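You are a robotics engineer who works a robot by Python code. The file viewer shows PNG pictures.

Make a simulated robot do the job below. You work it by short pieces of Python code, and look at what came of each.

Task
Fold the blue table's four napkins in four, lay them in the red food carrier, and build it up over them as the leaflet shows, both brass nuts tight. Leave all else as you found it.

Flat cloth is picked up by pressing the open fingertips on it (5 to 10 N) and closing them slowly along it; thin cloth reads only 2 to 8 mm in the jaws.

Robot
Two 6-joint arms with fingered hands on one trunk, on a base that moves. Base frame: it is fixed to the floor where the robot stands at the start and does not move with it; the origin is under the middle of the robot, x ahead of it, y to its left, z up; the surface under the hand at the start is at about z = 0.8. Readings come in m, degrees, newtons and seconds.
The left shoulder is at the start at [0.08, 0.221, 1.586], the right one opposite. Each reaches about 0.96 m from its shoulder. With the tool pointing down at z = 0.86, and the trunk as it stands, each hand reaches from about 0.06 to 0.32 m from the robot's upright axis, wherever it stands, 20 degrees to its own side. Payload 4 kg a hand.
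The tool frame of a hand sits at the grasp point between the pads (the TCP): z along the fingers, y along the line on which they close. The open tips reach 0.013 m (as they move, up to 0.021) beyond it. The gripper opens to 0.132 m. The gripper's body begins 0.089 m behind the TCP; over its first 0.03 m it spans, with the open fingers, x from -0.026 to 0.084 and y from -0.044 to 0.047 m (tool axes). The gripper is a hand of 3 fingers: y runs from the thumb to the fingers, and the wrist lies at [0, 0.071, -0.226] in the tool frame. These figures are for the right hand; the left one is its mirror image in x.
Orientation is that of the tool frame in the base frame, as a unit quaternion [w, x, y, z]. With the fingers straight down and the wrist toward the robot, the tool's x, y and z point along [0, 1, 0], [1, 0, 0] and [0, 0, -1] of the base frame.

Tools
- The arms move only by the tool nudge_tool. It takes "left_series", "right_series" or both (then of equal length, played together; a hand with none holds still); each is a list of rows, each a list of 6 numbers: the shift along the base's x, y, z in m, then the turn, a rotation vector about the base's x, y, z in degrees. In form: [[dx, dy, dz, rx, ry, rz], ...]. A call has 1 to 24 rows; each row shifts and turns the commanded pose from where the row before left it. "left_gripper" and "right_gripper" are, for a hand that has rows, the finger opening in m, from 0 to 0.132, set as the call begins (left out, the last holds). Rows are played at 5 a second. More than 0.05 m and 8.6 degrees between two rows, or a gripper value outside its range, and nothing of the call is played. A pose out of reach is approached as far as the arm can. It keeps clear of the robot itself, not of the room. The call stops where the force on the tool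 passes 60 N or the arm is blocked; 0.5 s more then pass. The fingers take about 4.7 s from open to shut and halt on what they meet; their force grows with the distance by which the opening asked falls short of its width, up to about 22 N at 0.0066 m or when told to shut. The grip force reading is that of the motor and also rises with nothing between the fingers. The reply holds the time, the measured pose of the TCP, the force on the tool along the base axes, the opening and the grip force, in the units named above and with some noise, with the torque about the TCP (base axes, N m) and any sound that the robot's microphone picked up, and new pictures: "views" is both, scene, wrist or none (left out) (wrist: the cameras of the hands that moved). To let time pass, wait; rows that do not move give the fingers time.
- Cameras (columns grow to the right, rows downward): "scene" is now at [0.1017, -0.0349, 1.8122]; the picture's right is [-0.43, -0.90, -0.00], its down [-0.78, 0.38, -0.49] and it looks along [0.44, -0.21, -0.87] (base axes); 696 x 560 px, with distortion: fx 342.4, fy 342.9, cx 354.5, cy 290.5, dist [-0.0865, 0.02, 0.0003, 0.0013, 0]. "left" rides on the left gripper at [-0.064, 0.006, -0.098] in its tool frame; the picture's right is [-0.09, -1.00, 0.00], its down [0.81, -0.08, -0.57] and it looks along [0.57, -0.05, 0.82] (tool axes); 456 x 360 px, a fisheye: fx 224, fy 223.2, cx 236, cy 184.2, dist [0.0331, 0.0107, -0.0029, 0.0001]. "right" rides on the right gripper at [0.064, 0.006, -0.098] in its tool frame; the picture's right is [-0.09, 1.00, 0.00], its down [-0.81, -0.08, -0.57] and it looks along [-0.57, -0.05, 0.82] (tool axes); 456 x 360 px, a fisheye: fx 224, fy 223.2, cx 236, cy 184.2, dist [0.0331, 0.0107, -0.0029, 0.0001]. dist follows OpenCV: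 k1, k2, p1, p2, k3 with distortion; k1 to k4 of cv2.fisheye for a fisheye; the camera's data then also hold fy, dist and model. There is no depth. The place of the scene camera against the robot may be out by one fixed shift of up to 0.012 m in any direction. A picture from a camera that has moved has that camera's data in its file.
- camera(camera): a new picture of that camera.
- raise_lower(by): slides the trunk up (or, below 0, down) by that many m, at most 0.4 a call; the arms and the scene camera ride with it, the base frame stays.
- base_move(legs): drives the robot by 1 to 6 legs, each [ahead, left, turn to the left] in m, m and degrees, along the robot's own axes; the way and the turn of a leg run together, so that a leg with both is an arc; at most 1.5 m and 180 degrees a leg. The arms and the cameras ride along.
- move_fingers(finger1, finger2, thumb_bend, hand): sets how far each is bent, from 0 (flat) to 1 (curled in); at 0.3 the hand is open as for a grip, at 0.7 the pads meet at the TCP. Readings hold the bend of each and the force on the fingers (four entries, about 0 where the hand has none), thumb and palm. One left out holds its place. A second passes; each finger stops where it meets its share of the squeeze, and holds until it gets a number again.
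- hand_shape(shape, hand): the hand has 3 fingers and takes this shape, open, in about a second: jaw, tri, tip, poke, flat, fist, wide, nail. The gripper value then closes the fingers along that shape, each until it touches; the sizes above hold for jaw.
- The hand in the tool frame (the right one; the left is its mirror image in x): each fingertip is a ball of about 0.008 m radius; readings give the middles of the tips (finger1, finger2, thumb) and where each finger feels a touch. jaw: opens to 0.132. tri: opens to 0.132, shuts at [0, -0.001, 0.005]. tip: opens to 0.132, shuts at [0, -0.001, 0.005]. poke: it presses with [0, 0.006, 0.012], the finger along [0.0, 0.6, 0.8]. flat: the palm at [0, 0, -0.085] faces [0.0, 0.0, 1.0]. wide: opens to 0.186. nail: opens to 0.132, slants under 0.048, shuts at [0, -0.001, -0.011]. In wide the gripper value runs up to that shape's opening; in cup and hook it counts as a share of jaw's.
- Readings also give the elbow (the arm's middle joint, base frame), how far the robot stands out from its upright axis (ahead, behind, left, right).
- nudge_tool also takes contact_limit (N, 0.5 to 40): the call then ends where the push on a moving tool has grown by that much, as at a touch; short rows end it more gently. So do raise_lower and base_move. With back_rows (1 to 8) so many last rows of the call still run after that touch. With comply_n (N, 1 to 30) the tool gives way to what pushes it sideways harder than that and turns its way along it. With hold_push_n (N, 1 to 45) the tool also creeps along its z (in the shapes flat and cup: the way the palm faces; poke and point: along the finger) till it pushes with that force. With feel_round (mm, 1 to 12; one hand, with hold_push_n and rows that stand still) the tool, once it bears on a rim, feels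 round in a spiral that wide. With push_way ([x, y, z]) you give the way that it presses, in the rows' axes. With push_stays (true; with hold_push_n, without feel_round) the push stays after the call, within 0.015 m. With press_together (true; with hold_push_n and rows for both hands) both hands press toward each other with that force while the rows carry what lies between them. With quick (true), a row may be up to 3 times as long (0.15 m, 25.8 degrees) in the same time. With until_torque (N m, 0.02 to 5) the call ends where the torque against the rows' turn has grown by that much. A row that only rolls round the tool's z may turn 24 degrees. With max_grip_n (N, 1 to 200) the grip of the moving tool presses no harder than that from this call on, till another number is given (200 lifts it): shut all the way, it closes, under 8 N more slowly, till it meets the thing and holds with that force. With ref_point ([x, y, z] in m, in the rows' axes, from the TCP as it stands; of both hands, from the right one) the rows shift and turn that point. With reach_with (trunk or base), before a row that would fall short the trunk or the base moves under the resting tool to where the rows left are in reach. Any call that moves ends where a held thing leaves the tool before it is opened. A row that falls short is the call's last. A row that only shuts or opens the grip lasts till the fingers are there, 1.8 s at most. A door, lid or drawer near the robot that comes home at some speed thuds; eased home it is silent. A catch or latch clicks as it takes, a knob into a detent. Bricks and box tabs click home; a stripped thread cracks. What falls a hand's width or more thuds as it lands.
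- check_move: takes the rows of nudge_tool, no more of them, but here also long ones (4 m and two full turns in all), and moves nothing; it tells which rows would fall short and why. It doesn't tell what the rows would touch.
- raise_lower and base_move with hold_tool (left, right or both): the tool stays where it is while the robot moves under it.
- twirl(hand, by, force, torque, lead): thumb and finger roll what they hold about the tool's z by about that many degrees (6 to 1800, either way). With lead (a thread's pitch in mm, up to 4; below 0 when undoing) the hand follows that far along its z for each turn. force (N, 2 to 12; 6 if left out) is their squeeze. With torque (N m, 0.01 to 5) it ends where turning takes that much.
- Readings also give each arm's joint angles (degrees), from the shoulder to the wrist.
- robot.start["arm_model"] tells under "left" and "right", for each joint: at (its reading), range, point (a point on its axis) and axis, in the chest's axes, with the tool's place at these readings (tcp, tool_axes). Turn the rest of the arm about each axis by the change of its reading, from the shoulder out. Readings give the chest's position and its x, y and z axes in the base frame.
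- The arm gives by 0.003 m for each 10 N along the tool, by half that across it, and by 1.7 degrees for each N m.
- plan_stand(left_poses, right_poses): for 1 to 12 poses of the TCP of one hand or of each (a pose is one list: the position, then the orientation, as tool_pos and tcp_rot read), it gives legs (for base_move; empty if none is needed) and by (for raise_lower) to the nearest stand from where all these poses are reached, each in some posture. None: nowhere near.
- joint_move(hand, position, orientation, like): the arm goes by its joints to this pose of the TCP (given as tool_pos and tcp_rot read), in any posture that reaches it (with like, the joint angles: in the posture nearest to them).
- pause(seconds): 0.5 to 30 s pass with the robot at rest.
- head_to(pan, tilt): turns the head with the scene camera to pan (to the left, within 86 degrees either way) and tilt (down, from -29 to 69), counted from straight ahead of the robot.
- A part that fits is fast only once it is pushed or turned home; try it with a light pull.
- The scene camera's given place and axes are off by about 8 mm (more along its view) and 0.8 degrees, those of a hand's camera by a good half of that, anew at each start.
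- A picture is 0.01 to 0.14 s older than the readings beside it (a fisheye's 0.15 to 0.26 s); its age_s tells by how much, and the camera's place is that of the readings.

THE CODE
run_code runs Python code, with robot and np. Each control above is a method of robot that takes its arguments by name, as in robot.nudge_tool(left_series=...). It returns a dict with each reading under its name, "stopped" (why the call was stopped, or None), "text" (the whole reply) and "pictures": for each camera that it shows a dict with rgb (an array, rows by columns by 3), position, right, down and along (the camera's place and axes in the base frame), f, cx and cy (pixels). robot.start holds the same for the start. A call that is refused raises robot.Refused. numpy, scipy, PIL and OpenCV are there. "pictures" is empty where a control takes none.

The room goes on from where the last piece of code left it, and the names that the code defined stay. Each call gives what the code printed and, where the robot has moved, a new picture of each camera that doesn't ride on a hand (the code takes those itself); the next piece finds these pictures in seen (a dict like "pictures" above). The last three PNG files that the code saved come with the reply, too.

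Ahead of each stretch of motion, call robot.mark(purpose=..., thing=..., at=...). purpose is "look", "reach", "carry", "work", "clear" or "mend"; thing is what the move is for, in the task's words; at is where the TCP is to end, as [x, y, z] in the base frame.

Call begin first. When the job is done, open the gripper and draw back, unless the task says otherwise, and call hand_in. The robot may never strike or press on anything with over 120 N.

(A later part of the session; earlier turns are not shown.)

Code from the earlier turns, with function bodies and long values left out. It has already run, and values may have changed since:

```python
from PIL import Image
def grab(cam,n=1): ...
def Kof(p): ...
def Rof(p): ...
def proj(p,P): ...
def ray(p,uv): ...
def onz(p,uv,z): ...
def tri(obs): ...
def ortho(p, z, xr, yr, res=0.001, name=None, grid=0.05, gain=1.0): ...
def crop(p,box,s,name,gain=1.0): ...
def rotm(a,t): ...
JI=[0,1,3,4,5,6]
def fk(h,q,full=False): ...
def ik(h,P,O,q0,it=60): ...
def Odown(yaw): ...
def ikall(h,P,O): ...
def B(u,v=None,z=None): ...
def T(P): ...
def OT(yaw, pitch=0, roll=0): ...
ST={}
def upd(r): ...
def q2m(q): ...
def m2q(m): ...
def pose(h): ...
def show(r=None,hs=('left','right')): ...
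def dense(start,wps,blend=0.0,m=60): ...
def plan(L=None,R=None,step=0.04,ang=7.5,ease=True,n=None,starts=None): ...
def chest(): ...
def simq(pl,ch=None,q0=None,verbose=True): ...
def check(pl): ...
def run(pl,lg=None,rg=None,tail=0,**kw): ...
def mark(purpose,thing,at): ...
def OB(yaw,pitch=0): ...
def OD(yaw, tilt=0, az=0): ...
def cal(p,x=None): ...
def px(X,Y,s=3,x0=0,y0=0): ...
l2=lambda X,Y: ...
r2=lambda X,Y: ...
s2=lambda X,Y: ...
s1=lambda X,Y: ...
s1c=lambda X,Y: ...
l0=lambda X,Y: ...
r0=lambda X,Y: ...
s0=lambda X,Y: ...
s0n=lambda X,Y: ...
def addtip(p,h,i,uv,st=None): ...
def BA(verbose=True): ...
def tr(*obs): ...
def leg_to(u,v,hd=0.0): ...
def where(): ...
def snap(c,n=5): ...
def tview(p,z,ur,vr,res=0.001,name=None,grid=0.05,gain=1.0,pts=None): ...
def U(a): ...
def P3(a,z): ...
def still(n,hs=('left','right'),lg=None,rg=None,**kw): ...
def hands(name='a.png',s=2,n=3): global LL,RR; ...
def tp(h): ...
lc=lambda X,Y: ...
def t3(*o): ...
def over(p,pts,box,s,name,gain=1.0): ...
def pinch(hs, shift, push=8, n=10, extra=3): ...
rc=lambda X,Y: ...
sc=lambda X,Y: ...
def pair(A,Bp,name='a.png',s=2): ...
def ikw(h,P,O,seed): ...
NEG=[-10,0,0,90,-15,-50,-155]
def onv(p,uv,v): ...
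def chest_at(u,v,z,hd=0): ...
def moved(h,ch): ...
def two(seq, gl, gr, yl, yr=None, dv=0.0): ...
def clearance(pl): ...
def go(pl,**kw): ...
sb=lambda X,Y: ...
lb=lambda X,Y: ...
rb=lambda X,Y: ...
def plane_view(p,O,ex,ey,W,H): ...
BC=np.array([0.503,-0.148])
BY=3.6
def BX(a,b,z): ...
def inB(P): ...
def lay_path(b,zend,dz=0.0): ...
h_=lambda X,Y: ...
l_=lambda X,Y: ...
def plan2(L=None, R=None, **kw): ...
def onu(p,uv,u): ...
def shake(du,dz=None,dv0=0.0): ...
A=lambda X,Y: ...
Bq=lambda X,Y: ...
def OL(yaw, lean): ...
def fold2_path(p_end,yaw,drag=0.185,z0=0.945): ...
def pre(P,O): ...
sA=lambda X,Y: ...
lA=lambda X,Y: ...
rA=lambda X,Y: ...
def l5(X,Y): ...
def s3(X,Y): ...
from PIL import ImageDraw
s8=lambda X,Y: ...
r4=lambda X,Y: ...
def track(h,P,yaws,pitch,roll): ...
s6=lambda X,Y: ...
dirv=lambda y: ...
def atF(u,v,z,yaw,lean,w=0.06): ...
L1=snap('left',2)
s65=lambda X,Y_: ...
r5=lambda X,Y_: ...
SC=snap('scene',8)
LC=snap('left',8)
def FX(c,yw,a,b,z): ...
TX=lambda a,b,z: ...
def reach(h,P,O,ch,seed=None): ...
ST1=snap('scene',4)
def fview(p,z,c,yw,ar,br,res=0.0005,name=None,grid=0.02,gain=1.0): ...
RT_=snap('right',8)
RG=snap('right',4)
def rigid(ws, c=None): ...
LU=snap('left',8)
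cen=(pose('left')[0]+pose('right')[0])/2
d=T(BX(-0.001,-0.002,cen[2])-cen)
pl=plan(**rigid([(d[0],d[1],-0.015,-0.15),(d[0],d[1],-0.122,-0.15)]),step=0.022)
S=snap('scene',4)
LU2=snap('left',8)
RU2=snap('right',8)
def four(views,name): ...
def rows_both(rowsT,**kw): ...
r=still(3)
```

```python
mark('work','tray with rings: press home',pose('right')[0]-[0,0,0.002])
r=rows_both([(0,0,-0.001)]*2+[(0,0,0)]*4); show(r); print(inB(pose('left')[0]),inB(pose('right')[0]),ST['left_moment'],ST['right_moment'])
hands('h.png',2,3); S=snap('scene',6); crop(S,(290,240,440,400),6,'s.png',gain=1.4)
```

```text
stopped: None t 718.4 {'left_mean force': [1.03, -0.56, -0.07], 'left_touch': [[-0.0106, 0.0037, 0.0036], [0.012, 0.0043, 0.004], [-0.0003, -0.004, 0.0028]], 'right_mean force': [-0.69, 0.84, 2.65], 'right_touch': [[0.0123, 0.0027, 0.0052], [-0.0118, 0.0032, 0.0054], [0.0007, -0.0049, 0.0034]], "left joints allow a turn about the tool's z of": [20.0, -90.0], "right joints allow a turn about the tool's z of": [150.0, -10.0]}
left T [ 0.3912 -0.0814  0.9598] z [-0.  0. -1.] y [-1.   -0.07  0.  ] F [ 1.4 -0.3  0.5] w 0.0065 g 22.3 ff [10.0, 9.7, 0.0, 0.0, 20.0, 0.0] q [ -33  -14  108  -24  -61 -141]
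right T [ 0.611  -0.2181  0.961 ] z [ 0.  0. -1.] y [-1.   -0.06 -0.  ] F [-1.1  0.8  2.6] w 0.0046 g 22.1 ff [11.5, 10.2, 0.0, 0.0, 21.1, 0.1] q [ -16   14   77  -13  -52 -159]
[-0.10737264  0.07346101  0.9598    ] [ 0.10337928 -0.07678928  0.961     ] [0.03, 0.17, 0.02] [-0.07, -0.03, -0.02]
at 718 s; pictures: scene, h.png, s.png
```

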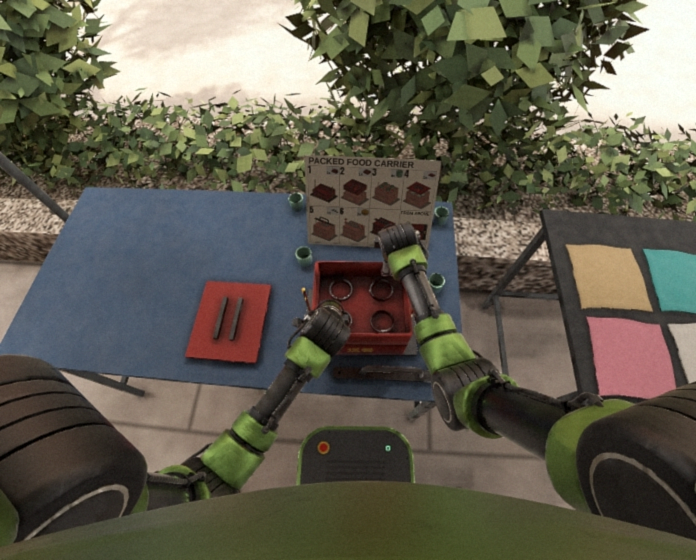

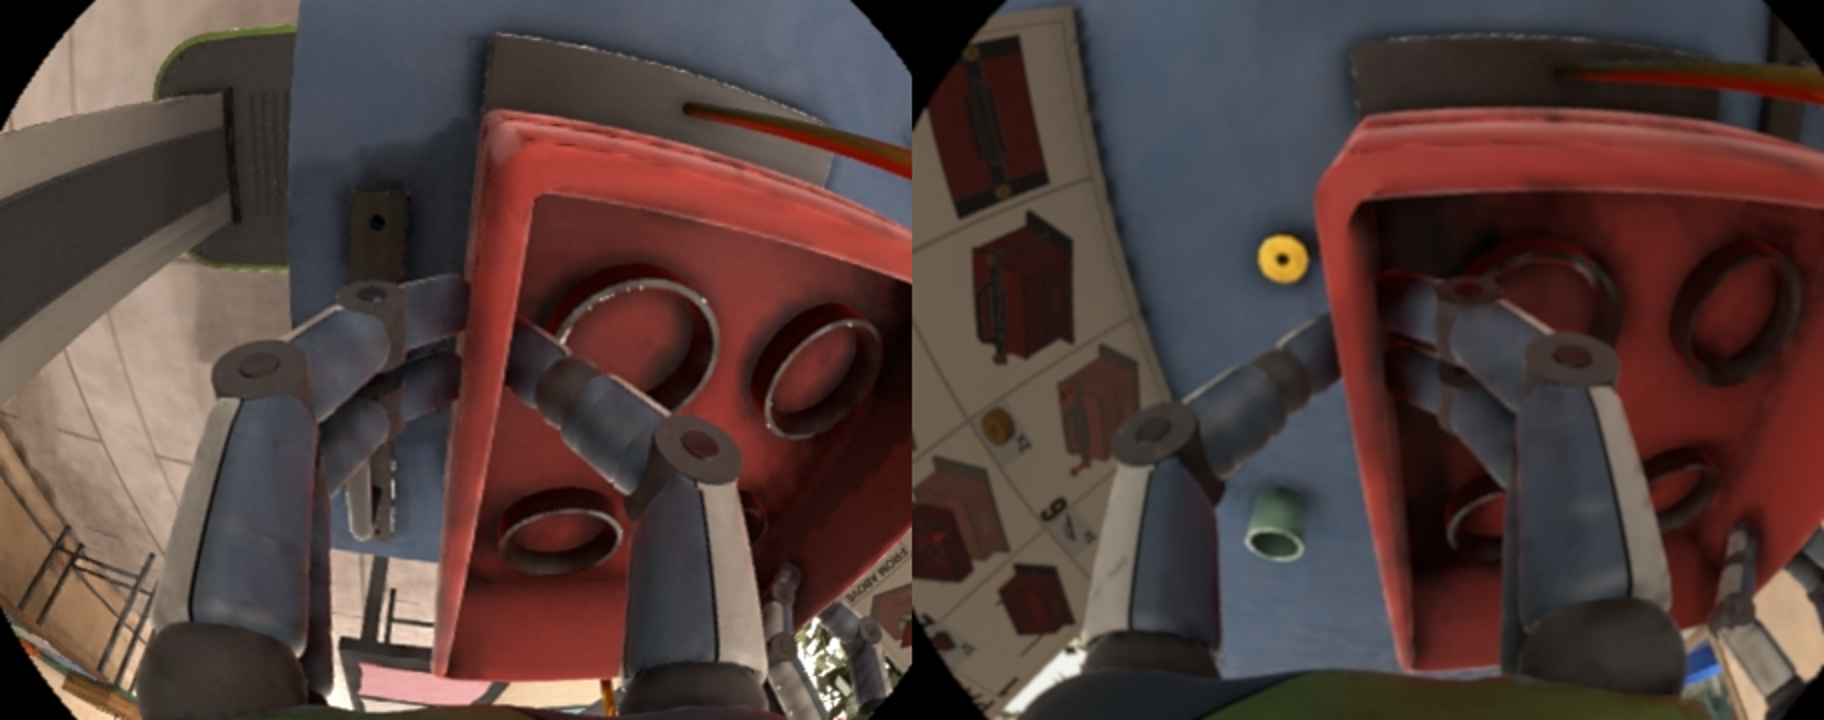

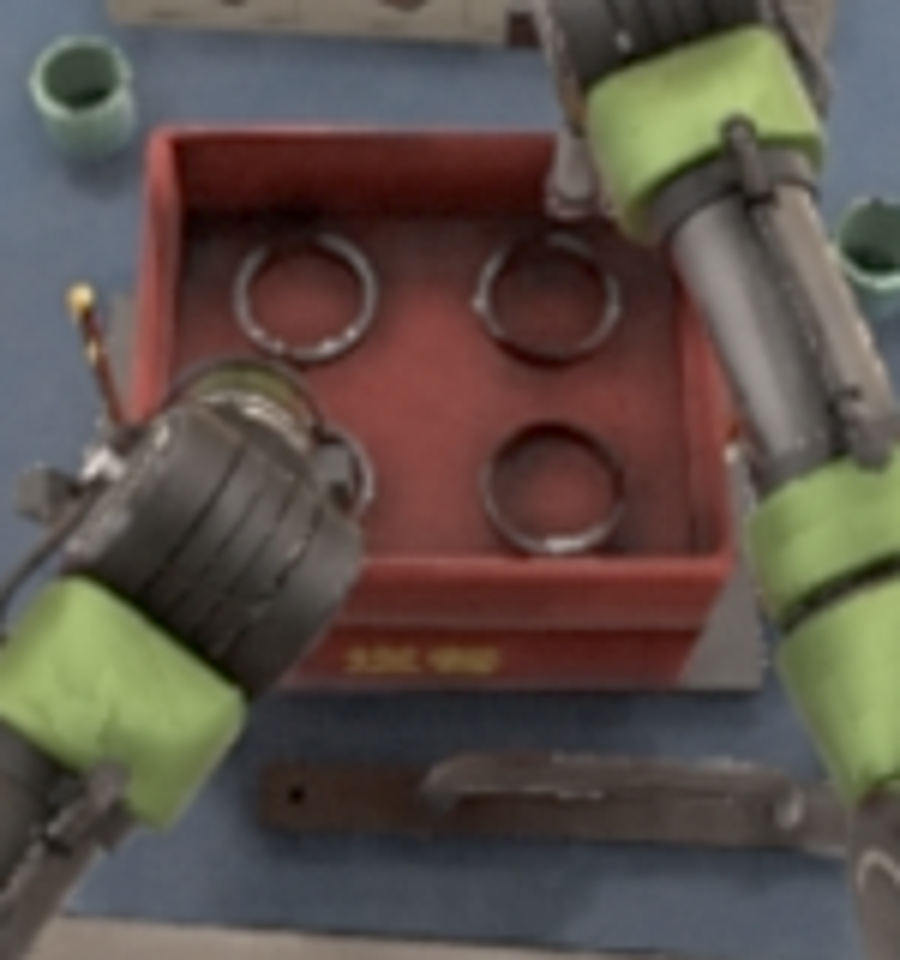

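```python
SD=snap('scene',8); LD=snap('left',6); RD=snap('right',6)
def multi(views,name,half=0.045,res=0.00025,grid=0.01,gain=1.3,circ=None):
    ims=[]
    for p,c,z in views:
        fview(p,z,c,0,(-half,half),(-half,half),res,'_t.png',grid,gain); im=Image.open('_t.png').copy()
        if circ:
            d=ImageDraw.Draw(im); m=im.width/2
            for rr in circ: d.ellipse([m-rr/res,m-rr/res,m+rr/res,m+rr/res],outline='yellow')
        ims.append(im)
    w=ims[0].width+6; n=min(len(ims),4); im=Image.new('RGB',(w*n,w*((len(ims)+n-1)//n)))
    for i,x in enumerate(ims): im.paste(x,((i%n)*w,(i//n)*w))
    im.save(name); import os; os.remove('_t.png')
cB=(0.9533,0.1206); c1=(0.7175,0.0567); cC=(0.65,-0.40); cD=(0.93,-0.41)
multi([(RT_,cB,0.85),(RG,cB,0.85),(SC,cB,0.85),(SD,cB,0.85),(LU,c1,0.85),(RD,c1,0.85),(SC,c1,0.85),(SD,c1,0.85),(SC,cC,0.85),(SD,cC,0.85),(SC,cD,0.85),(SD,cD,0.85)],'a.png')
```

```text
at 718 s; pictures: a.png
```

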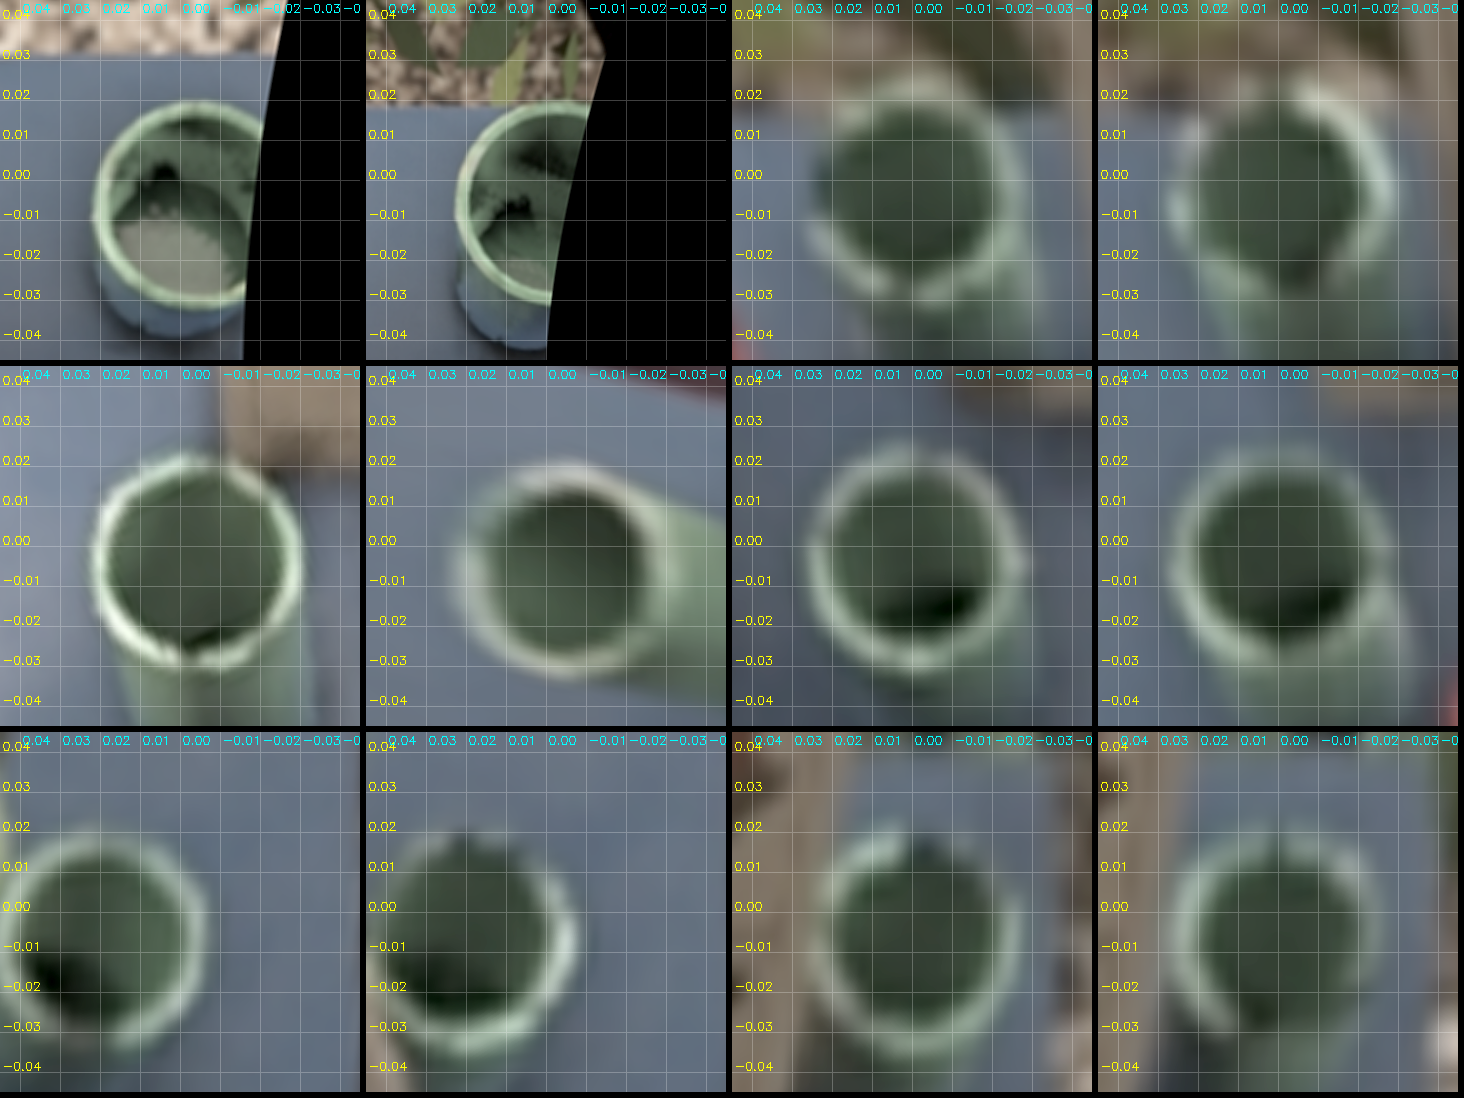

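```python
def toolpt(p,h,uv,x):
    st=p['st']; P=np.array(st[h+'_tool_pos']); O=q2m(st[h+'_tcp_rot'])
    o=(p['position']-P)@O; d=ray(p,uv)[0]@O; return (o+d*(x-o[0])/d[0]).round(4)
print('w',RT_['st']['right_width'])
for nm,uv,x in (('f dip',(1540-912,293),0.0205),('f pip',(1638-912,368),0.022),('f pip outer',(1685-912,385),0.022),('f prox outer',(1685-912,600),0.022),('t pip',(1110-912,450),0.011),('t pip outer',(1070-912,470),0.011),('t prox outer',(1078-912,650),0.011)):
    print(nm,toolpt(RT_,'right',px(*uv,2),x))
print('w',L1['st']['left_width'])
for nm,uv,x in (('f dip',(265,295),-0.0205),('f pip',(170,378),-0.022),('f pip outer',(125,390),-0.022),('f prox outer',(128,600),-0.022),('t pip',(765,468),-0.011),('t pip outer',(808,485),-0.011),('t prox outer',(790,650),-0.011)):
    print(nm,toolpt(L1,'left',px(*uv,2),x))
print('w',RG['st']['right_width'])
for nm,uv,x in (('f dip',(1468-912,289),0.0205),('f pip',(1572-912,355),0.022),('f pip outer',(1618-912,370),0.022),('f prox outer',(1668-912,600),0.022),('t pip',(1152-912,432),0.011),('t pip outer',(1112-912,450),0.011),('t prox outer',(1085-912,650),0.011)):
    print(nm,toolpt(RG,'right',px(*uv,2),x))
multi([(SD,T(BX(a,b_,0))[:2],0.930) for a,b_ in ((0.047,0.056),(0.047,-0.060),(-0.051,-0.060))]+[(LD,T(BX(-0.051,0.056,0))[:2],0.930),(LD,T(BX(0.047,0.056,0))[:2],0.930),(LD,T(BX(-0.051,-0.060,0))[:2],0.930),(RD,T(BX(0.047,-0.060,0))[:2],0.930),(RD,T(BX(-0.051,-0.060,0))[:2],0.930)],'a.png',circ=(0.0295,0.0325),gain=1.6)
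```

```text
w 0.0402
f dip [ 0.0205  0.0423 -0.0108]
f pip [ 0.022   0.0503 -0.0445]
f pip outer [ 0.022   0.0569 -0.0503]
f prox outer [ 0.022   0.0379 -0.0858]
t pip [ 0.011  -0.0515 -0.0452]
t pip outer [ 0.011  -0.0592 -0.0511]
t prox outer [ 0.011  -0.0379 -0.0867]
w 0.0597
f dip [-0.0205  0.051  -0.0131]
f pip [-0.022   0.0548 -0.0465]
f pip outer [-0.022   0.0616 -0.0507]
f prox outer [-0.022   0.0407 -0.0831]
t pip [-0.011  -0.053  -0.0471]
t pip outer [-0.011  -0.062  -0.0519]
t prox outer [-0.011  -0.0399 -0.0827]
w 0.0046
f dip [ 0.0205  0.0257 -0.0071]
f pip [ 0.022   0.0392 -0.0396]
f pip outer [ 0.022   0.0459 -0.045 ]
f prox outer [ 0.022   0.0355 -0.0855]
t pip [ 0.011  -0.043  -0.0403]
t pip outer [ 0.011  -0.0508 -0.0455]
t prox outer [ 0.011  -0.0366 -0.0865]
at 718 s; pictures: a.png
```

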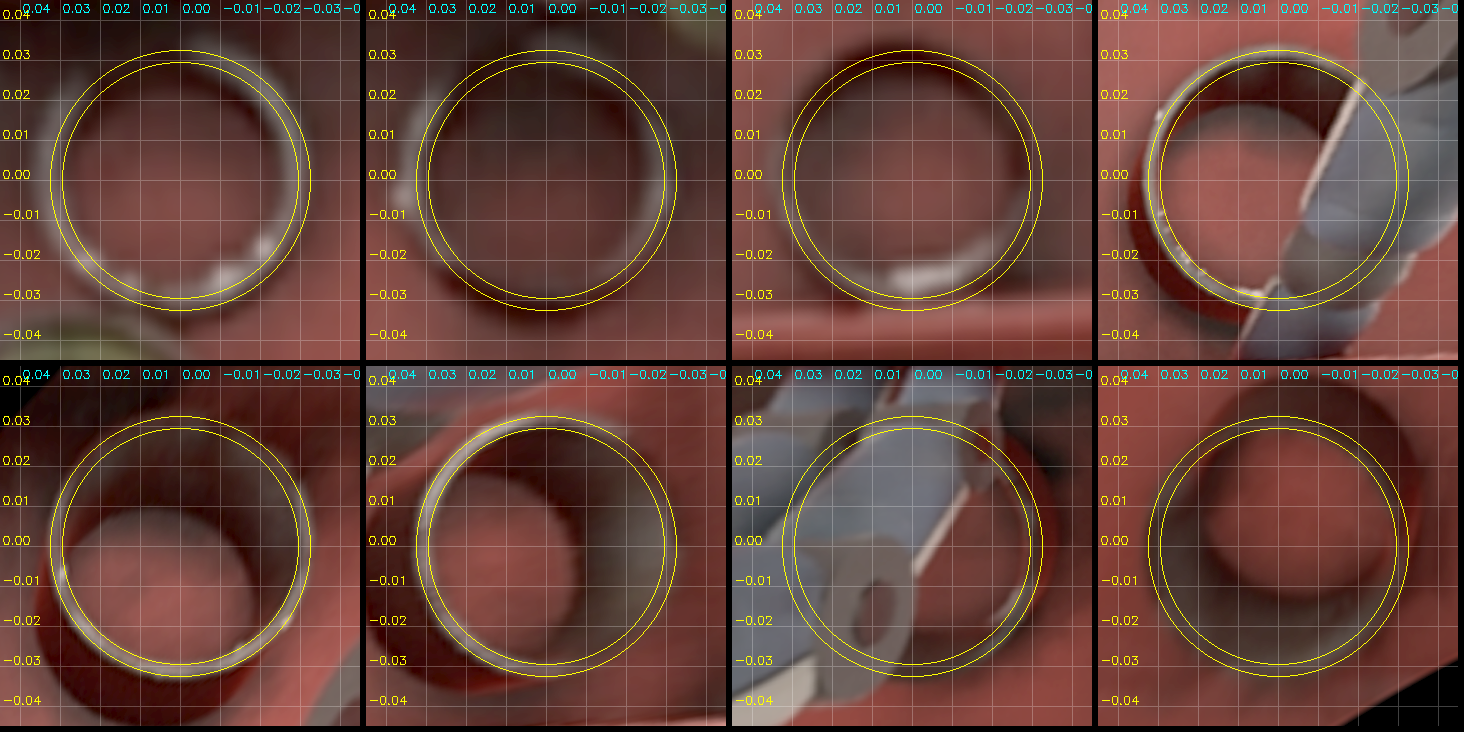

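```python
crop(SD,(280,145,465,260),7,'a.png',gain=1.2); crop(ST1,(410,165,630,305),6,'b.png',gain=1.2)
```

```text
at 718 s; pictures: a.png, b.png
```

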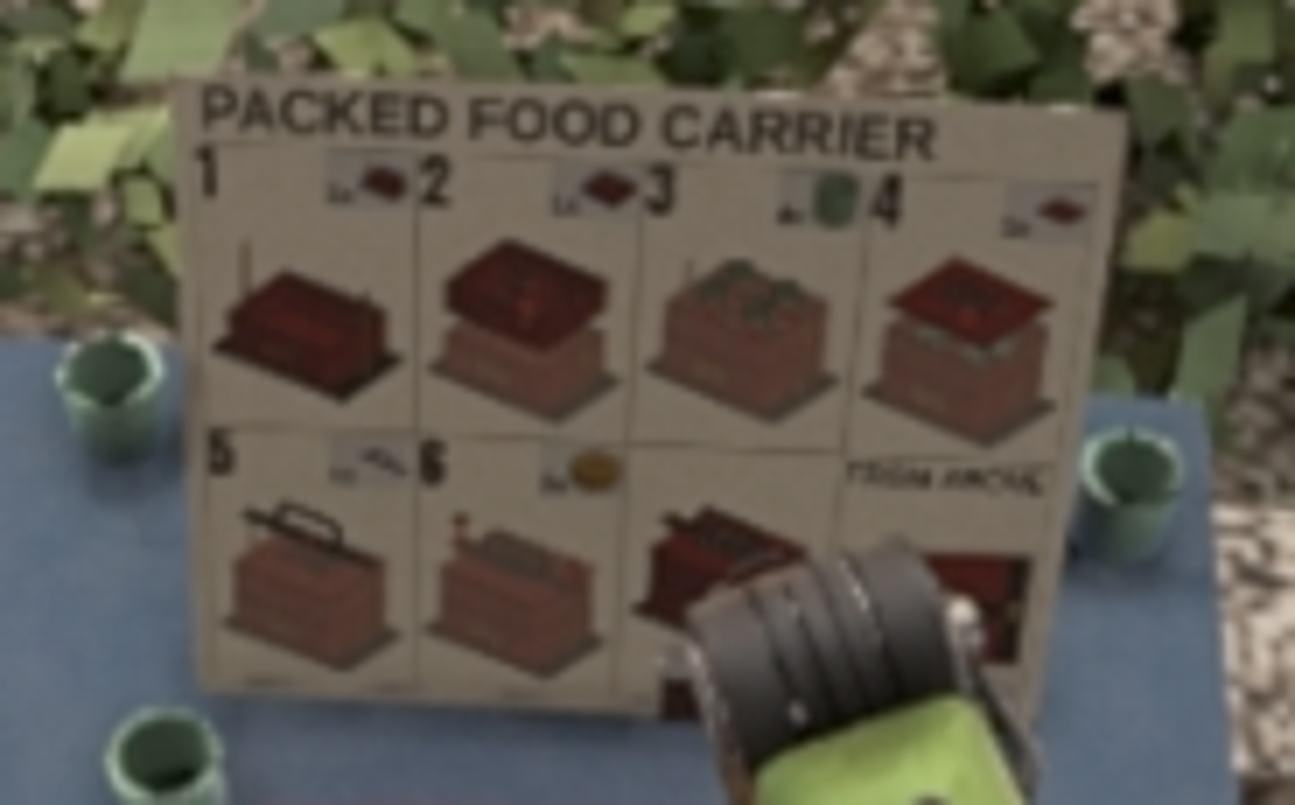

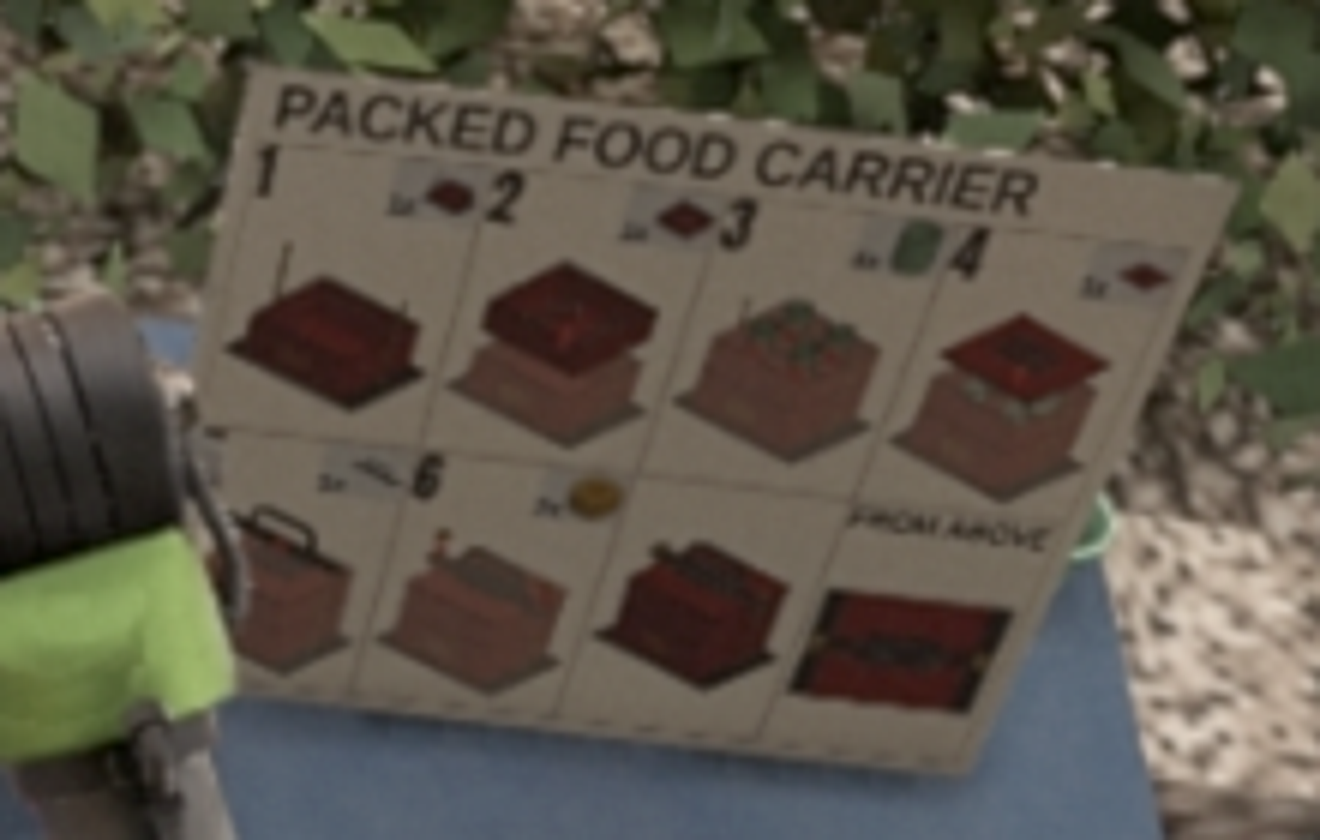

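```python
a7=lambda X,Y_: px(X,Y_,7,280,145); b6=lambda X,Y_: px(X,Y_,6,410,165)
print('TL',t3((SD,a7(175,78)),(ST1,b6(250,68))),'TR',t3((SD,a7(1127,113)),(ST1,b6(1237,182))))
print('BL',T(onz(SD,a7(197,692),0.802)),'BR',T(onz(ST1,b6(965,775),0.802)))
print('LL foot',T(onz(LC,px(980,170,7,150,240),0.802)),T(onz(LC,px(835,75,7,150,240),0.802)))
CUP={'1':(0.7125,0.0527),'B':(0.9473,0.1166),'C':(0.640,-0.383),'D':(0.919,-0.414)}
RING={'fl':(0.047,0.056),'fr':(0.047,-0.060),'nl':(-0.051,0.056),'nr':(-0.051,-0.060)}
def OG(yaw,phi=0,lean=0): return OT(yaw)@rotm([0,1,0],np.radians(phi))@rotm([1,0,0],np.radians(lean))
print(T(OG(-90,20)[:,2]).round(2),T(OG(90,20)[:,2]).round(2),T(OG(180,20)[:,2]).round(2))
def ok(h,P,O,ch):
    best=None
    for seed in (NEG,[-20,10,0,70,-30,-80,-80]):
        e,q,el=reach(h,P,O,ch,seed)
        if best is None or e<best[0]: best=(e,q,el)
    return best
for base in ((0.06,-0.171,3.6),(0.17,-0.09,0),(0.17,-0.09,-6)):
  print('base',base)
  for cz in (1.56,1.50):
    ch=chest_at(base[0]-0.004,base[1],cz,base[2])
    for k,h,yw in (('nl','left',-118),('fl','left',-122),('nr','right',118),('fr','right',122)):
        print(' ',cz,k,[ok(h,BX(*RING[k],z),OG(yw+BY),ch)[:2] for z in (0.953,1.045)])
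```

```text
TL (array([0.9355, 0.0566, 1.0588]), [0.0006, 0.0006]) TR (array([ 0.9399, -0.3615,  1.0628]), [0.0003, 0.0003])
BL [[0.78414709 0.05564513 0.802     ]] BR [[ 0.79120208 -0.36463917  0.802     ]]
LL foot [[0.97457613 0.05390413 0.802     ]] [[0.8358201  0.03830903 0.802     ]]
[ 0.34  0.   -0.94] [-0.34  0.   -0.94] [-0.   -0.34 -0.94]
base (0.06, -0.171, 3.6)
  1.56 nl [(np.float64(0.0), [-39, -2, 98, -40, -101, -85]), (np.float64(0.0), [-39, 0, 111, -43, -113, -95])]
  1.56 fl [(np.float64(0.0), [-31, 10, 84, -40, -92, -93]), (np.float64(0.0), [-31, 11, 98, -41, -104, -103])]
  1.56 nr [(np.float64(0.0), [-37, -4, 99, -40, -100, -86]), (np.float64(0.0), [-37, -2, 113, -43, -112, -97])]
  1.56 fr [(np.float64(0.0), [-30, 8, 85, -40, -91, -94]), (np.float64(0.0), [-30, 9, 99, -41, -103, -104])]
  1.5 nl [(np.float64(0.0), [-39, -1, 107, -42, -109, -92]), (np.float64(0.0344), [-39, 3, 118, -47, -115, -104])]
  1.5 fl [(np.float64(0.0), [-31, 10, 93, -41, -100, -99]), (np.float64(0.0), [-31, 13, 105, -43, -111, -109])]
  1.5 nr [(np.float64(0.0), [-37, -3, 108, -42, -108, -93]), (np.float64(0.0269), [-37, 1, 120, -46, -115, -105])]
  1.5 fr [(np.float64(0.0), [-30, 9, 95, -40, -99, -101]), (np.float64(0.0), [-30, 12, 106, -43, -110, -111])]
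base (0.17, -0.09, 0)
  1.56 nl [(np.float64(0.0067), [-59, -6, 102, -36, -115, -66]), (np.float64(0.0917), [-60, -4, 116, -42, -115, -77])]
  1.56 fl [(np.float64(0.0), [-47, 1, 94, -39, -106, -79]), (np.float64(0.0132), [-47, 3, 108, -43, -115, -90])]
  1.56 nr [(np.float64(0.0), [-42, -22, 115, -40, -99, -84]), (np.float64(0.0), [-42, -21, 130, -43, -111, -94])]
  1.56 fr [(np.float64(0.0), [-31, -10, 106, -40, -91, -97]), (np.float64(0.0), [-31, -9, 120, -41, -103, -107])]
  1.5 nl [(np.float64(0.0613), [-59, -6, 112, -40, -115, -73]), (np.float64(0.1499), [-61, 0, 124, -51, -115, -88])]
  1.5 fl [(np.float64(0.0), [-47, 2, 103, -42, -113, -86]), (np.float64(0.0612), [-47, 6, 115, -48, -115, -98])]
  1.5 nr [(np.float64(0.0), [-42, -22, 125, -41, -107, -90]), (np.float64(0.0284), [-42, -18, 138, -46, -115, -103])]
  1.5 fr [(np.float64(0.0), [-31, -10, 115, -40, -99, -103]), (np.float64(0.0), [-31, -5, 127, -43, -111, -115])]
base (0.17, -0.09, -6)
  1.56 nl [(np.float64(0.0161), [-56, -9, 105, -35, -115, -63]), (np.float64(0.1047), [-57, -7, 119, -42, -115, -75])]
  1.56 fl [(np.float64(0.0), [-42, -2, 98, -39, -107, -78]), (np.float64(0.0221), [-42, -1, 111, -43, -115, -89])]
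  1.56 nr [(np.float64(0.0), [-46, -19, 113, -40, -98, -86]), (np.float64(0.0), [-46, -17, 127, -43, -110, -97])]
  1.56 fr [(np.float64(0.0), [-36, -7, 102, -40, -91, -98]), (np.float64(0.0), [-36, -5, 116, -41, -103, -108])]
  1.5 nl [(np.float64(0.0727), [-56, -9, 115, -39, -115, -70]), (np.float64(0.1667), [-58, -3, 127, -51, -115, -87])]
  1.5 fl [(np.float64(0.0), [-42, -2, 107, -42, -114, -85]), (np.float64(0.0717), [-43, 3, 119, -48, -115, -98])]
  1.5 nr [(np.float64(0.0), [-46, -18, 122, -41, -106, -93]), (np.float64(0.0222), [-46, -14, 135, -46, -115, -105])]
  1.5 fr [(np.float64(0.0), [-36, -6, 112, -40, -98, -104]), (np.float64(0.0), [-36, -2, 123, -43, -110, -115])]
at 718 s; pictures: none, as the robot has not moved
```

```python
LF=np.array([[0.784,0.056,0.802],[0.791,-0.365,0.802],[0.940,-0.3615,1.063],[0.9355,0.057,1.059]])
g=np.linspace(0,1,30); LFP=np.array([(1-s)*((1-t)*LF[0]+t*LF[1])+s*((1-t)*LF[3]+t*LF[2]) for s in g for t in np.linspace(0,1,22)]+[(1-s)*np.array([0.975,v_,0.802])+s*np.array([0.94,v_,1.06]) for s in g for v_ in (0.055,-0.362)])
RODS=np.array([T(BX(0,b_,z)) for b_ in (0.149,-0.152) for z in np.linspace(0.85,1.022,12)])
def spheres(h,P,O,w=0.07,q=None,ch=None):
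    sx=1 if h=='right' else -1; k=w/2+0.008; S=[]
    for x in (-0.012,0.012):
        S+=[((x,k,0.005),0.008),((x,k+0.013,-0.013),0.009),((x,0.035+w/3,-0.047),0.010),((x,0.035,-0.083),0.011)]
    S+=[((0,-k,0.005),0.008),((0,-k-0.013,-0.013),0.009),((0,-0.035-w/3,-0.047),0.010),((0,-0.035,-0.083),0.011)]
    S+=[((0,0.018,-0.112),0.03),((0,-0.016,-0.112),0.03),((0,0.035,-0.155),0.043),((0,0.071,-0.226),0.058),((sx*0.068,0.006,-0.105),0.02)]
    C=[T(P+O@np.array(c)) for c,_ in S]; R=[r_ for _,r_ in S]
    if q is not None:
        cp,cR=ch; pts=fk(h,q,True)[2]; W=cp+cR@pts[4]; E=cp+cR@pts[3]; Sh=cp+cR@pts[1]
        for s in np.linspace(0.15,1,6): C.append(T(W+s*(E-W))); R.append(0.04+0.03*s)
        for s in np.linspace(0.2,0.8,4): C.append(T(E+s*(Sh-E))); R.append(0.065)
    return np.array(C),np.array(R)
def clr(C,R,pts): return float((np.linalg.norm(C[:,None]-pts[None],axis=2)-R[:,None]).min())
def solve(h,P,O,ch,seed=None):
    cp,cR=ch; return ik(h,cR.T@(P-cp),cR.T@O,np.array([-10,30,0,50,-15,-45,-140] if seed is None else seed,float),60)
res=[]
for hd in (0,-8,-16):
  for cz in (1.36,1.28):
    ch=chest_at(0.17,-0.08,cz,hd)
    for h,k,sg in (('left','B',-1),('right','D',1)):
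        best=[]
        for yw in (150,160,170,180):
            for phi in (0,10,20):
                for lean in (0,10,20):
                    P,O=B(*CUP[k],0.841),OG(sg*yw,-sg*phi,lean)
                    q,e=solve(h,P,O,ch)
                    if e<0.001 and q[6]>-168 and q[3]>22:
                        C,R=spheres(h,P,O,0.07,q,ch); best.append((round(clr(C,R,LFP),3),round(clr(C,R,RODS),3),yw,phi,lean,q[JI].round().astype(int).tolist()))
        best.sort(key=lambda x:-(min(x[0],0.03)-0.0005*x[3]-0.001*x[4]))
        print(hd,cz,k,best[:2])
```

```text
0 1.36 B [(0.031, 0.116, 160, 10, 0, [-1, 42, 48, -8, -49, -152]), (0.038, 0.124, 170, 10, 0, [0, 43, 46, 2, -48, -167])]
0 1.36 D [(0.024, 0.045, 150, 20, 0, [14, 35, 58, 6, -49, -159]), (0.018, 0.045, 150, 10, 0, [11, 37, 55, -6, -52, -155])]
0 1.28 B [(0.031, 0.092, 160, 10, 0, [-1, 42, 61, -7, -62, -154]), (0.038, 0.1, 170, 10, 0, [0, 42, 60, 1, -61, -167])]
0 1.28 D [(0.024, 0.014, 150, 20, 0, [14, 36, 70, 5, -62, -158]), (0.018, 0.009, 150, 10, 0, [11, 38, 67, -5, -65, -157])]
-8 1.36 B [(0.031, 0.105, 160, 10, 0, [8, 35, 60, -7, -54, -154]), (0.045, 0.101, 150, 20, 0, [10, 31, 65, -5, -52, -143])]
-8 1.36 D [(0.024, 0.06, 150, 20, 0, [5, 42, 46, 5, -44, -158]), (0.018, 0.063, 150, 10, 0, [1, 45, 42, -8, -46, -152])]
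-8 1.28 B [(0.031, 0.088, 160, 10, 0, [8, 36, 71, -6, -66, -156]), (0.038, 0.095, 170, 10, 0, [9, 37, 70, 2, -66, -168])]
-8 1.28 D [(0.024, 0.024, 160, 10, 0, [3, 45, 56, 2, -59, -167]), (0.024, 0.023, 150, 20, 0, [5, 41, 60, 4, -58, -156])]
-16 1.36 B [(0.031, 0.095, 160, 10, 0, [18, 29, 69, -5, -57, -157]), (0.045, 0.091, 150, 20, 0, [20, 26, 73, -3, -55, -146])]
-16 1.36 D [(0.024, 0.085, 150, 20, 0, [-4, 53, 24, 5, -33, -158]), (0.021, 0.04, 160, 10, 10, [-7, 45, 39, -4, -33, -162])]
-16 1.28 B [(0.031, 0.078, 160, 10, 0, [18, 31, 79, -5, -70, -158]), (0.045, 0.079, 150, 20, 0, [20, 28, 83, -3, -67, -146])]
-16 1.28 D [(0.024, 0.04, 160, 10, 0, [-6, 53, 40, 1, -52, -167]), (0.024, 0.035, 150, 20, 0, [-4, 48, 47, 4, -52, -156])]
at 718 s; pictures: none, as the robot has not moved
```

```python
WALL=np.array([T(BX(a,b_,z)) for z in (0.982,0.97,0.955) for a,b_ in [(x,s*0.1225-0.002) for x in np.linspace(-0.103,0.099,40) for s in(-1,1)]+[(s*0.101-0.002,x) for x in np.linspace(-0.125,0.121,50) for s in(-1,1)]])
for bu in (0.13,0.15,0.17):
  for cz in (1.44,1.40,1.36):
    ch=chest_at(bu-0.004,-0.09,cz,0); o=[]
    for h,k,sg,yw,phi in (('left','B',-1,155,18),('right','D',1,152,18)):
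        P,O=B(*CUP[k],0.841),OG(sg*yw,-sg*phi); q,e=solve(h,P,O,ch); C,R=spheres(h,P,O,0.07,q,ch)
        o.append((k,round(float(e),3),round(clr(C,R,LFP),3),round(clr(C,R,RODS),3),q[JI].round().astype(int).tolist()))
    print(bu,cz,o)
  ch=chest_at(bu-0.004,-0.09,1.57,0)
  for k,h,sg in (('nl','left',-1),('fl','left',-1),('nr','right',1),('fr','right',1)):
    o=[]
    for z in (0.953,1.05):
        P,O=BX(*RING[k],z),OG(sg*120+BY,-sg*18); q,e=solve(h,P,O,ch,[-30,0,0,100,-40,-90,-90]); C,R=spheres(h,P,O,0.058,q,ch)
        o.append((round(float(e),3),round(clr(C,R,WALL),3),round(clr(C,R,RODS),3),q[JI].round().astype(int).tolist()))
    print('   ',k,o)
```

```text
0.13 1.44 [('B', 0.037, 0.046, 0.154, [2, 50, 19, -3, -26, -148]), ('D', 0.02, 0.024, 0.093, [12, 46, 27, 4, -29, -160])]
0.13 1.4 [('B', 0.017, 0.046, 0.15, [2, 53, 19, -4, -29, -147]), ('D', 0.0, 0.024, 0.115, [12, 56, 12, 7, -25, -163])]
0.13 1.36 [('B', 0.0, 0.046, 0.136, [2, 54, 24, -4, -34, -148]), ('D', 0.0, 0.024, 0.07, [12, 46, 38, 4, -41, -160])]
    nl [(0.0, 0.002, 0.044, [-60, -12, 104, -43, -100, -55]), (0.0, 0.057, 0.06, [-60, -11, 119, -46, -112, -66])]
    fl [(0.0, 0.009, 0.045, [-46, -4, 96, -43, -91, -65]), (0.0, 0.063, 0.084, [-46, -3, 111, -45, -103, -77])]
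    nr [(0.0, 0.002, 0.043, [-38, -28, 116, -42, -77, -73]), (0.0, 0.057, 0.059, [-38, -29, 132, -41, -89, -84])]
    fr [(0.0, 0.009, 0.044, [-26, -15, 106, -40, -73, -85]), (0.0, 0.063, 0.083, [-26, -14, 122, -38, -85, -95])]
0.15 1.44 [('B', 0.02, 0.046, 0.16, [2, 49, 19, -4, -25, -147]), ('D', 0.004, 0.024, 0.135, [12, 54, 8, 9, -19, -165])]
0.15 1.4 [('B', 0.0, 0.046, 0.152, [2, 50, 23, -4, -30, -147]), ('D', 0.0, 0.024, 0.078, [12, 43, 37, 5, -37, -161])]
0.15 1.36 [('B', 0.0, 0.046, 0.12, [2, 45, 40, -3, -42, -149]), ('D', 0.0, 0.024, 0.06, [12, 41, 48, 4, -46, -160])]
    nl [(0.0, 0.002, 0.044, [-63, -14, 105, -42, -103, -52]), (0.0, 0.057, 0.06, [-63, -13, 121, -46, -114, -64])]
    fl [(0.0, 0.009, 0.045, [-48, -6, 98, -43, -92, -64]), (0.0, 0.063, 0.084, [-48, -5, 113, -45, -104, -75])]
    nr [(0.0, 0.002, 0.043, [-42, -31, 117, -43, -79, -69]), (0.0, 0.057, 0.059, [-42, -31, 133, -42, -91, -80])]
    fr [(0.0, 0.009, 0.044, [-28, -18, 108, -40, -73, -83]), (0.0, 0.063, 0.083, [-28, -17, 124, -38, -86, -93])]
0.17 1.44 [('B', 0.0, 0.046, 0.173, [2, 50, 15, -6, -23, -146]), ('D', 0.0, 0.024, 0.092, [13, 41, 34, 7, -32, -163])]
0.17 1.4 [('B', 0.0, 0.046, 0.134, [2, 42, 40, -3, -38, -148]), ('D', 0.0, 0.024, 0.067, [13, 37, 47, 5, -42, -161])]
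0.17 1.36 [('B', 0.0, 0.046, 0.112, [2, 39, 50, -3, -47, -149]), ('D', 0.0, 0.024, 0.05, [13, 36, 56, 5, -49, -160])]
    nl [(0.0, 0.002, 0.044, [-67, -15, 106, -42, -105, -49]), (0.011, 0.057, 0.06, [-67, -14, 122, -46, -115, -61])]
    fl [(0.0, 0.009, 0.045, [-51, -8, 100, -43, -94, -62]), (0.0, 0.063, 0.084, [-51, -7, 115, -45, -106, -73])]
    nr [(0.0, 0.002, 0.043, [-46, -33, 118, -43, -81, -65]), (0.0, 0.057, 0.059, [-46, -34, 135, -43, -93, -76])]
    fr [(0.0, 0.009, 0.044, [-31, -20, 110, -41, -74, -81]), (0.0, 0.063, 0.083, [-31, -20, 126, -39, -87, -91])]
at 718 s; pictures: none, as the robot has not moved
```

```python
BOX=np.array([T(BX(a,b_,z)) for z in np.linspace(0.82,0.982,10) for a,b_ in [(x,s*0.133-0.002) for x in np.linspace(-0.112,0.108,20) for s in(-1,1)]+[(s*0.11-0.002,x) for x in np.linspace(-0.135,0.131,24) for s in(-1,1)]])
cp,cR=chest()
for cz in (1.50,1.46):
    ch=(cp+[0,0,cz-cp[2]],cR)
    for h,k,sg in (('left','1',-1),('right','C',1)):
        for yw in (120,140,155):
            phi=10
            P,O=B(*CUP[k],0.841),OG(sg*yw,-sg*phi); q,e=solve(h,P,O,ch); C,R=spheres(h,P,O,0.075,q,ch)
            print(cz,k,yw,round(float(e),3),'leaf',round(clr(C,R,LFP),3),'rod',round(clr(C,R,RODS),3),'box',round(clr(C,R,BOX),3),q[JI].round().astype(int).tolist())
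ch=(cp+[0,0,1.56-cp[2]],cR)
for k,h,sg in (('nl','left',-1),('nr','right',1)):
  for yw in (105,112,120):
    o=[]
    for z in (0.953,1.05):
        P,O=BX(*RING[k],z),OG(sg*yw+BY,-sg*10); q,e=solve(h,P,O,ch,[-30,0,0,100,-40,-90,-90]); C,R=spheres(h,P,O,0.058,q,ch)
        o.append((round(float(e),3),round(clr(C,R,WALL),3),round(clr(C,R,RODS),3),q[JI].round().astype(int).tolist()))
    print('   ',k,yw,o)
```

```text
1.5 1 120 0.002 leaf 0.061 rod 0.059 box 0.036 [-8, 47, 12, -50, -43, -79]
1.5 1 140 0.0 leaf 0.047 rod 0.046 box 0.041 [-6, 39, 28, -35, -35, -111]
1.5 1 155 0.0 leaf 0.038 rod 0.053 box 0.053 [-4, 38, 29, -18, -29, -138]
1.5 C 120 0.0 leaf 0.136 rod 0.023 box 0.043 [-1, 17, 65, -37, -60, -98]
1.5 C 140 0.0 leaf 0.121 rod 0.035 box 0.052 [2, 15, 68, -26, -48, -123]
1.5 C 155 0.0 leaf 0.111 rod 0.051 box 0.063 [4, 14, 68, -12, -43, -146]
1.46 1 120 0.0 leaf 0.061 rod 0.021 box 0.036 [-8, 36, 40, -39, -56, -95]
1.46 1 140 0.0 leaf 0.047 rod 0.024 box 0.041 [-6, 33, 46, -28, -45, -121]
1.46 1 155 0.0 leaf 0.038 rod 0.032 box 0.053 [-4, 33, 46, -14, -40, -144]
1.46 C 120 0.0 leaf 0.136 rod 0.017 box 0.043 [-1, 15, 73, -35, -66, -103]
1.46 C 140 0.0 leaf 0.121 rod 0.035 box 0.052 [2, 13, 76, -24, -55, -127]
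1.46 C 155 0.0 leaf 0.111 rod 0.051 box 0.063 [4, 13, 77, -11, -50, -148]
    nl 105 [(0.0, 0.007, 0.049, [-37, 2, 93, -41, -100, -70]), (0.0, 0.061, 0.063, [-37, 3, 107, -44, -112, -81])]
    nl 112 [(0.0, 0.009, 0.045, [-37, 0, 95, -41, -95, -76]), (0.0, 0.059, 0.061, [-37, 2, 109, -43, -107, -87])]
    nl 120 [(0.0, 0.007, 0.043, [-36, -2, 96, -41, -90, -82]), (0.0, 0.058, 0.06, [-36, 0, 111, -42, -102, -93])]
    nr 105 [(0.0, 0.007, 0.049, [-33, -1, 96, -41, -98, -73]), (0.0, 0.061, 0.063, [-33, 1, 110, -44, -110, -84])]
    nr 112 [(0.0, 0.009, 0.045, [-33, -2, 97, -41, -93, -78]), (0.0, 0.059, 0.061, [-33, -1, 112, -43, -105, -89])]
    nr 120 [(0.0, 0.007, 0.042, [-32, -4, 99, -40, -88, -85]), (0.0, 0.058, 0.06, [-32, -2, 113, -41, -100, -96])]
at 718 s; pictures: none, as the robot has not moved
```

```python
def pathclr(pl,obs,w=0.07,ch=None,q0=None):
    ch=chest() if ch is None else ch; out={}
    for h,d in pl.items():
        q=np.array(ST[h+'_joint angles'] if q0 is None else q0[h],float); m={k:9 for k in obs}
        for P,O in zip(d['P'],d['O']):
            q,e=ik(h,ch[1].T@(P-ch[0]),ch[1].T@O,q,25); C,R=spheres(h,P,O,w,q,ch)
            for k,pts in obs.items(): m[k]=min(m[k],round(clr(C,R,pts),3))
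        out[h]=m
    print(out); return out
OBS={'leaf':LFP,'rod':RODS}
mark('clear','tray with rings',BX(0.104,-0.077,1.05))
r=still(3,lg=0.034,rg=0.034); show(r)
O1,OC=OG(-155,10),OG(155,-10)
mark('reach','green cups beside the carrier',B(*CUP['C'],0.841))
pl=plan(L=[(BX(-0.107,0.073,1.02),OT(180+BY)),(BX(-0.06,0.085,1.075),OT(186+BY)),(BX(0.10,0.15,1.075),OG(-163,6)),(B(*CUP['1'],0.841)-O1[:,2]*0.17,O1)],
        R=[(BX(0.104,-0.077,1.02),OT(180+BY)),(BX(0.11,-0.11,1.06),OT(176+BY)),(BX(0.125,-0.20,1.055),OG(165,-6)),(B(*CUP['C'],0.841)-OC[:,2]*0.17,OC)],step=0.038)
pathclr(pl,OBS,0.04); clearance(pl)
r=go(pl); show(r)
S=snap('scene',4); crop(S,(280,230,460,400),5.5,'s.png',gain=1.4)
r=upd(robot.raise_lower(by=-0.095)); show(r); where()
hands('h.png',2,4)
```

```text
stopped: None t 720.4 {'left_mean force': [0.8, -0.3, 0.59], 'right_mean force': [-0.28, 0.16, 0.35], "left joints allow a turn about the tool's z of": [20.0, -90.0], "right joints allow a turn about the tool's z of": [160.0, -10.0]}
left T [ 0.391  -0.0813  0.9587] z [-0.  0. -1.] y [-1.   -0.07  0.  ] F [ 0.7 -0.   0.3] w 0.034 g 0.1 ff [0.1, 0.0, 0.0, 0.1, 0.0, 0.0] q [ -33  -14  108  -24  -61 -141]
right T [ 0.6108 -0.2181  0.9607] z [ 0.  0. -1.] y [-1.   -0.06 -0.  ] F [-0.1  0.1  0. ] w 0.0351 g 0.1 ff [0.0, 0.0, 0.1, 0.0, 0.1, 0.0] q [ -16   14   77  -13  -52 -159]
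{'left': {'leaf': 0.148, 'rod': 0.043}, 'right': {'leaf': 0.196, 'rod': 0.074}}
min axis distance between arms 0.199
left n 13 maxerr 0.0000 at 12 min [ -33  -14   63  -24  -79 -155] max [  -1   28  119   -9  -51 -141] end [  -1   28   63   -9  -51 -151]
right n 13 maxerr 0.0001 at 13 min [ -16   11   76  -13  -68 -163] max [   8   15   92   -7  -52 -154] end [   8   11   88   -7  -59 -154]
stopped: None t 723.6 {"left joints allow a turn about the tool's z of": [10.0, -80.0], "right joints allow a turn about the tool's z of": [110.0, -10.0]}
left T [0.7004 0.0791 1.0083] z [ 0.07 -0.16 -0.98] y [-0.91 -0.42  0.01] F [ 0.   0.3 -0.3] w 0.034 g 0.0 ff [0.0, 0.0, 0.0, 0.0, 0.1, 0.1] q [  -1   28   64   -8  -52 -152]
right T [ 0.628  -0.4102  1.0067] z [ 0.07  0.16 -0.98] y [-0.91  0.42  0.  ] F [-0.2  0.2 -1.1] w 0.0351 g 0.1 ff [0.0, 0.0, 0.0, 0.0, 0.0, 0.0] q [   8   11   88   -7  -59 -154]
stopped: None t 725.4 {}
left T [0.6998 0.0789 0.914 ] z [ 0.07 -0.16 -0.98] y [-0.91 -0.42  0.  ] F [ 0.3  0.1 -0.2] w 0.034 g 0.1 ff [0.0, 0.0, 0.0, 0.1, 0.0, 0.1] q [  -1   28   64   -8  -52 -152]
right T [ 0.6276 -0.4106  0.9123] z [ 0.07  0.16 -0.98] y [-0.91  0.42  0.  ] F [-0.6 -0.3 -0.9] w 0.0351 g 0.1 ff [0.0, 0.0, 0.1, 0.0, 0.1, 0.0] q [   8   11   88   -7  -59 -154]
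base [ 0.0025 -0.171 ] hd 3.6 chest z 1.4804
at 725 s; pictures: scene, s.png, h.png
```

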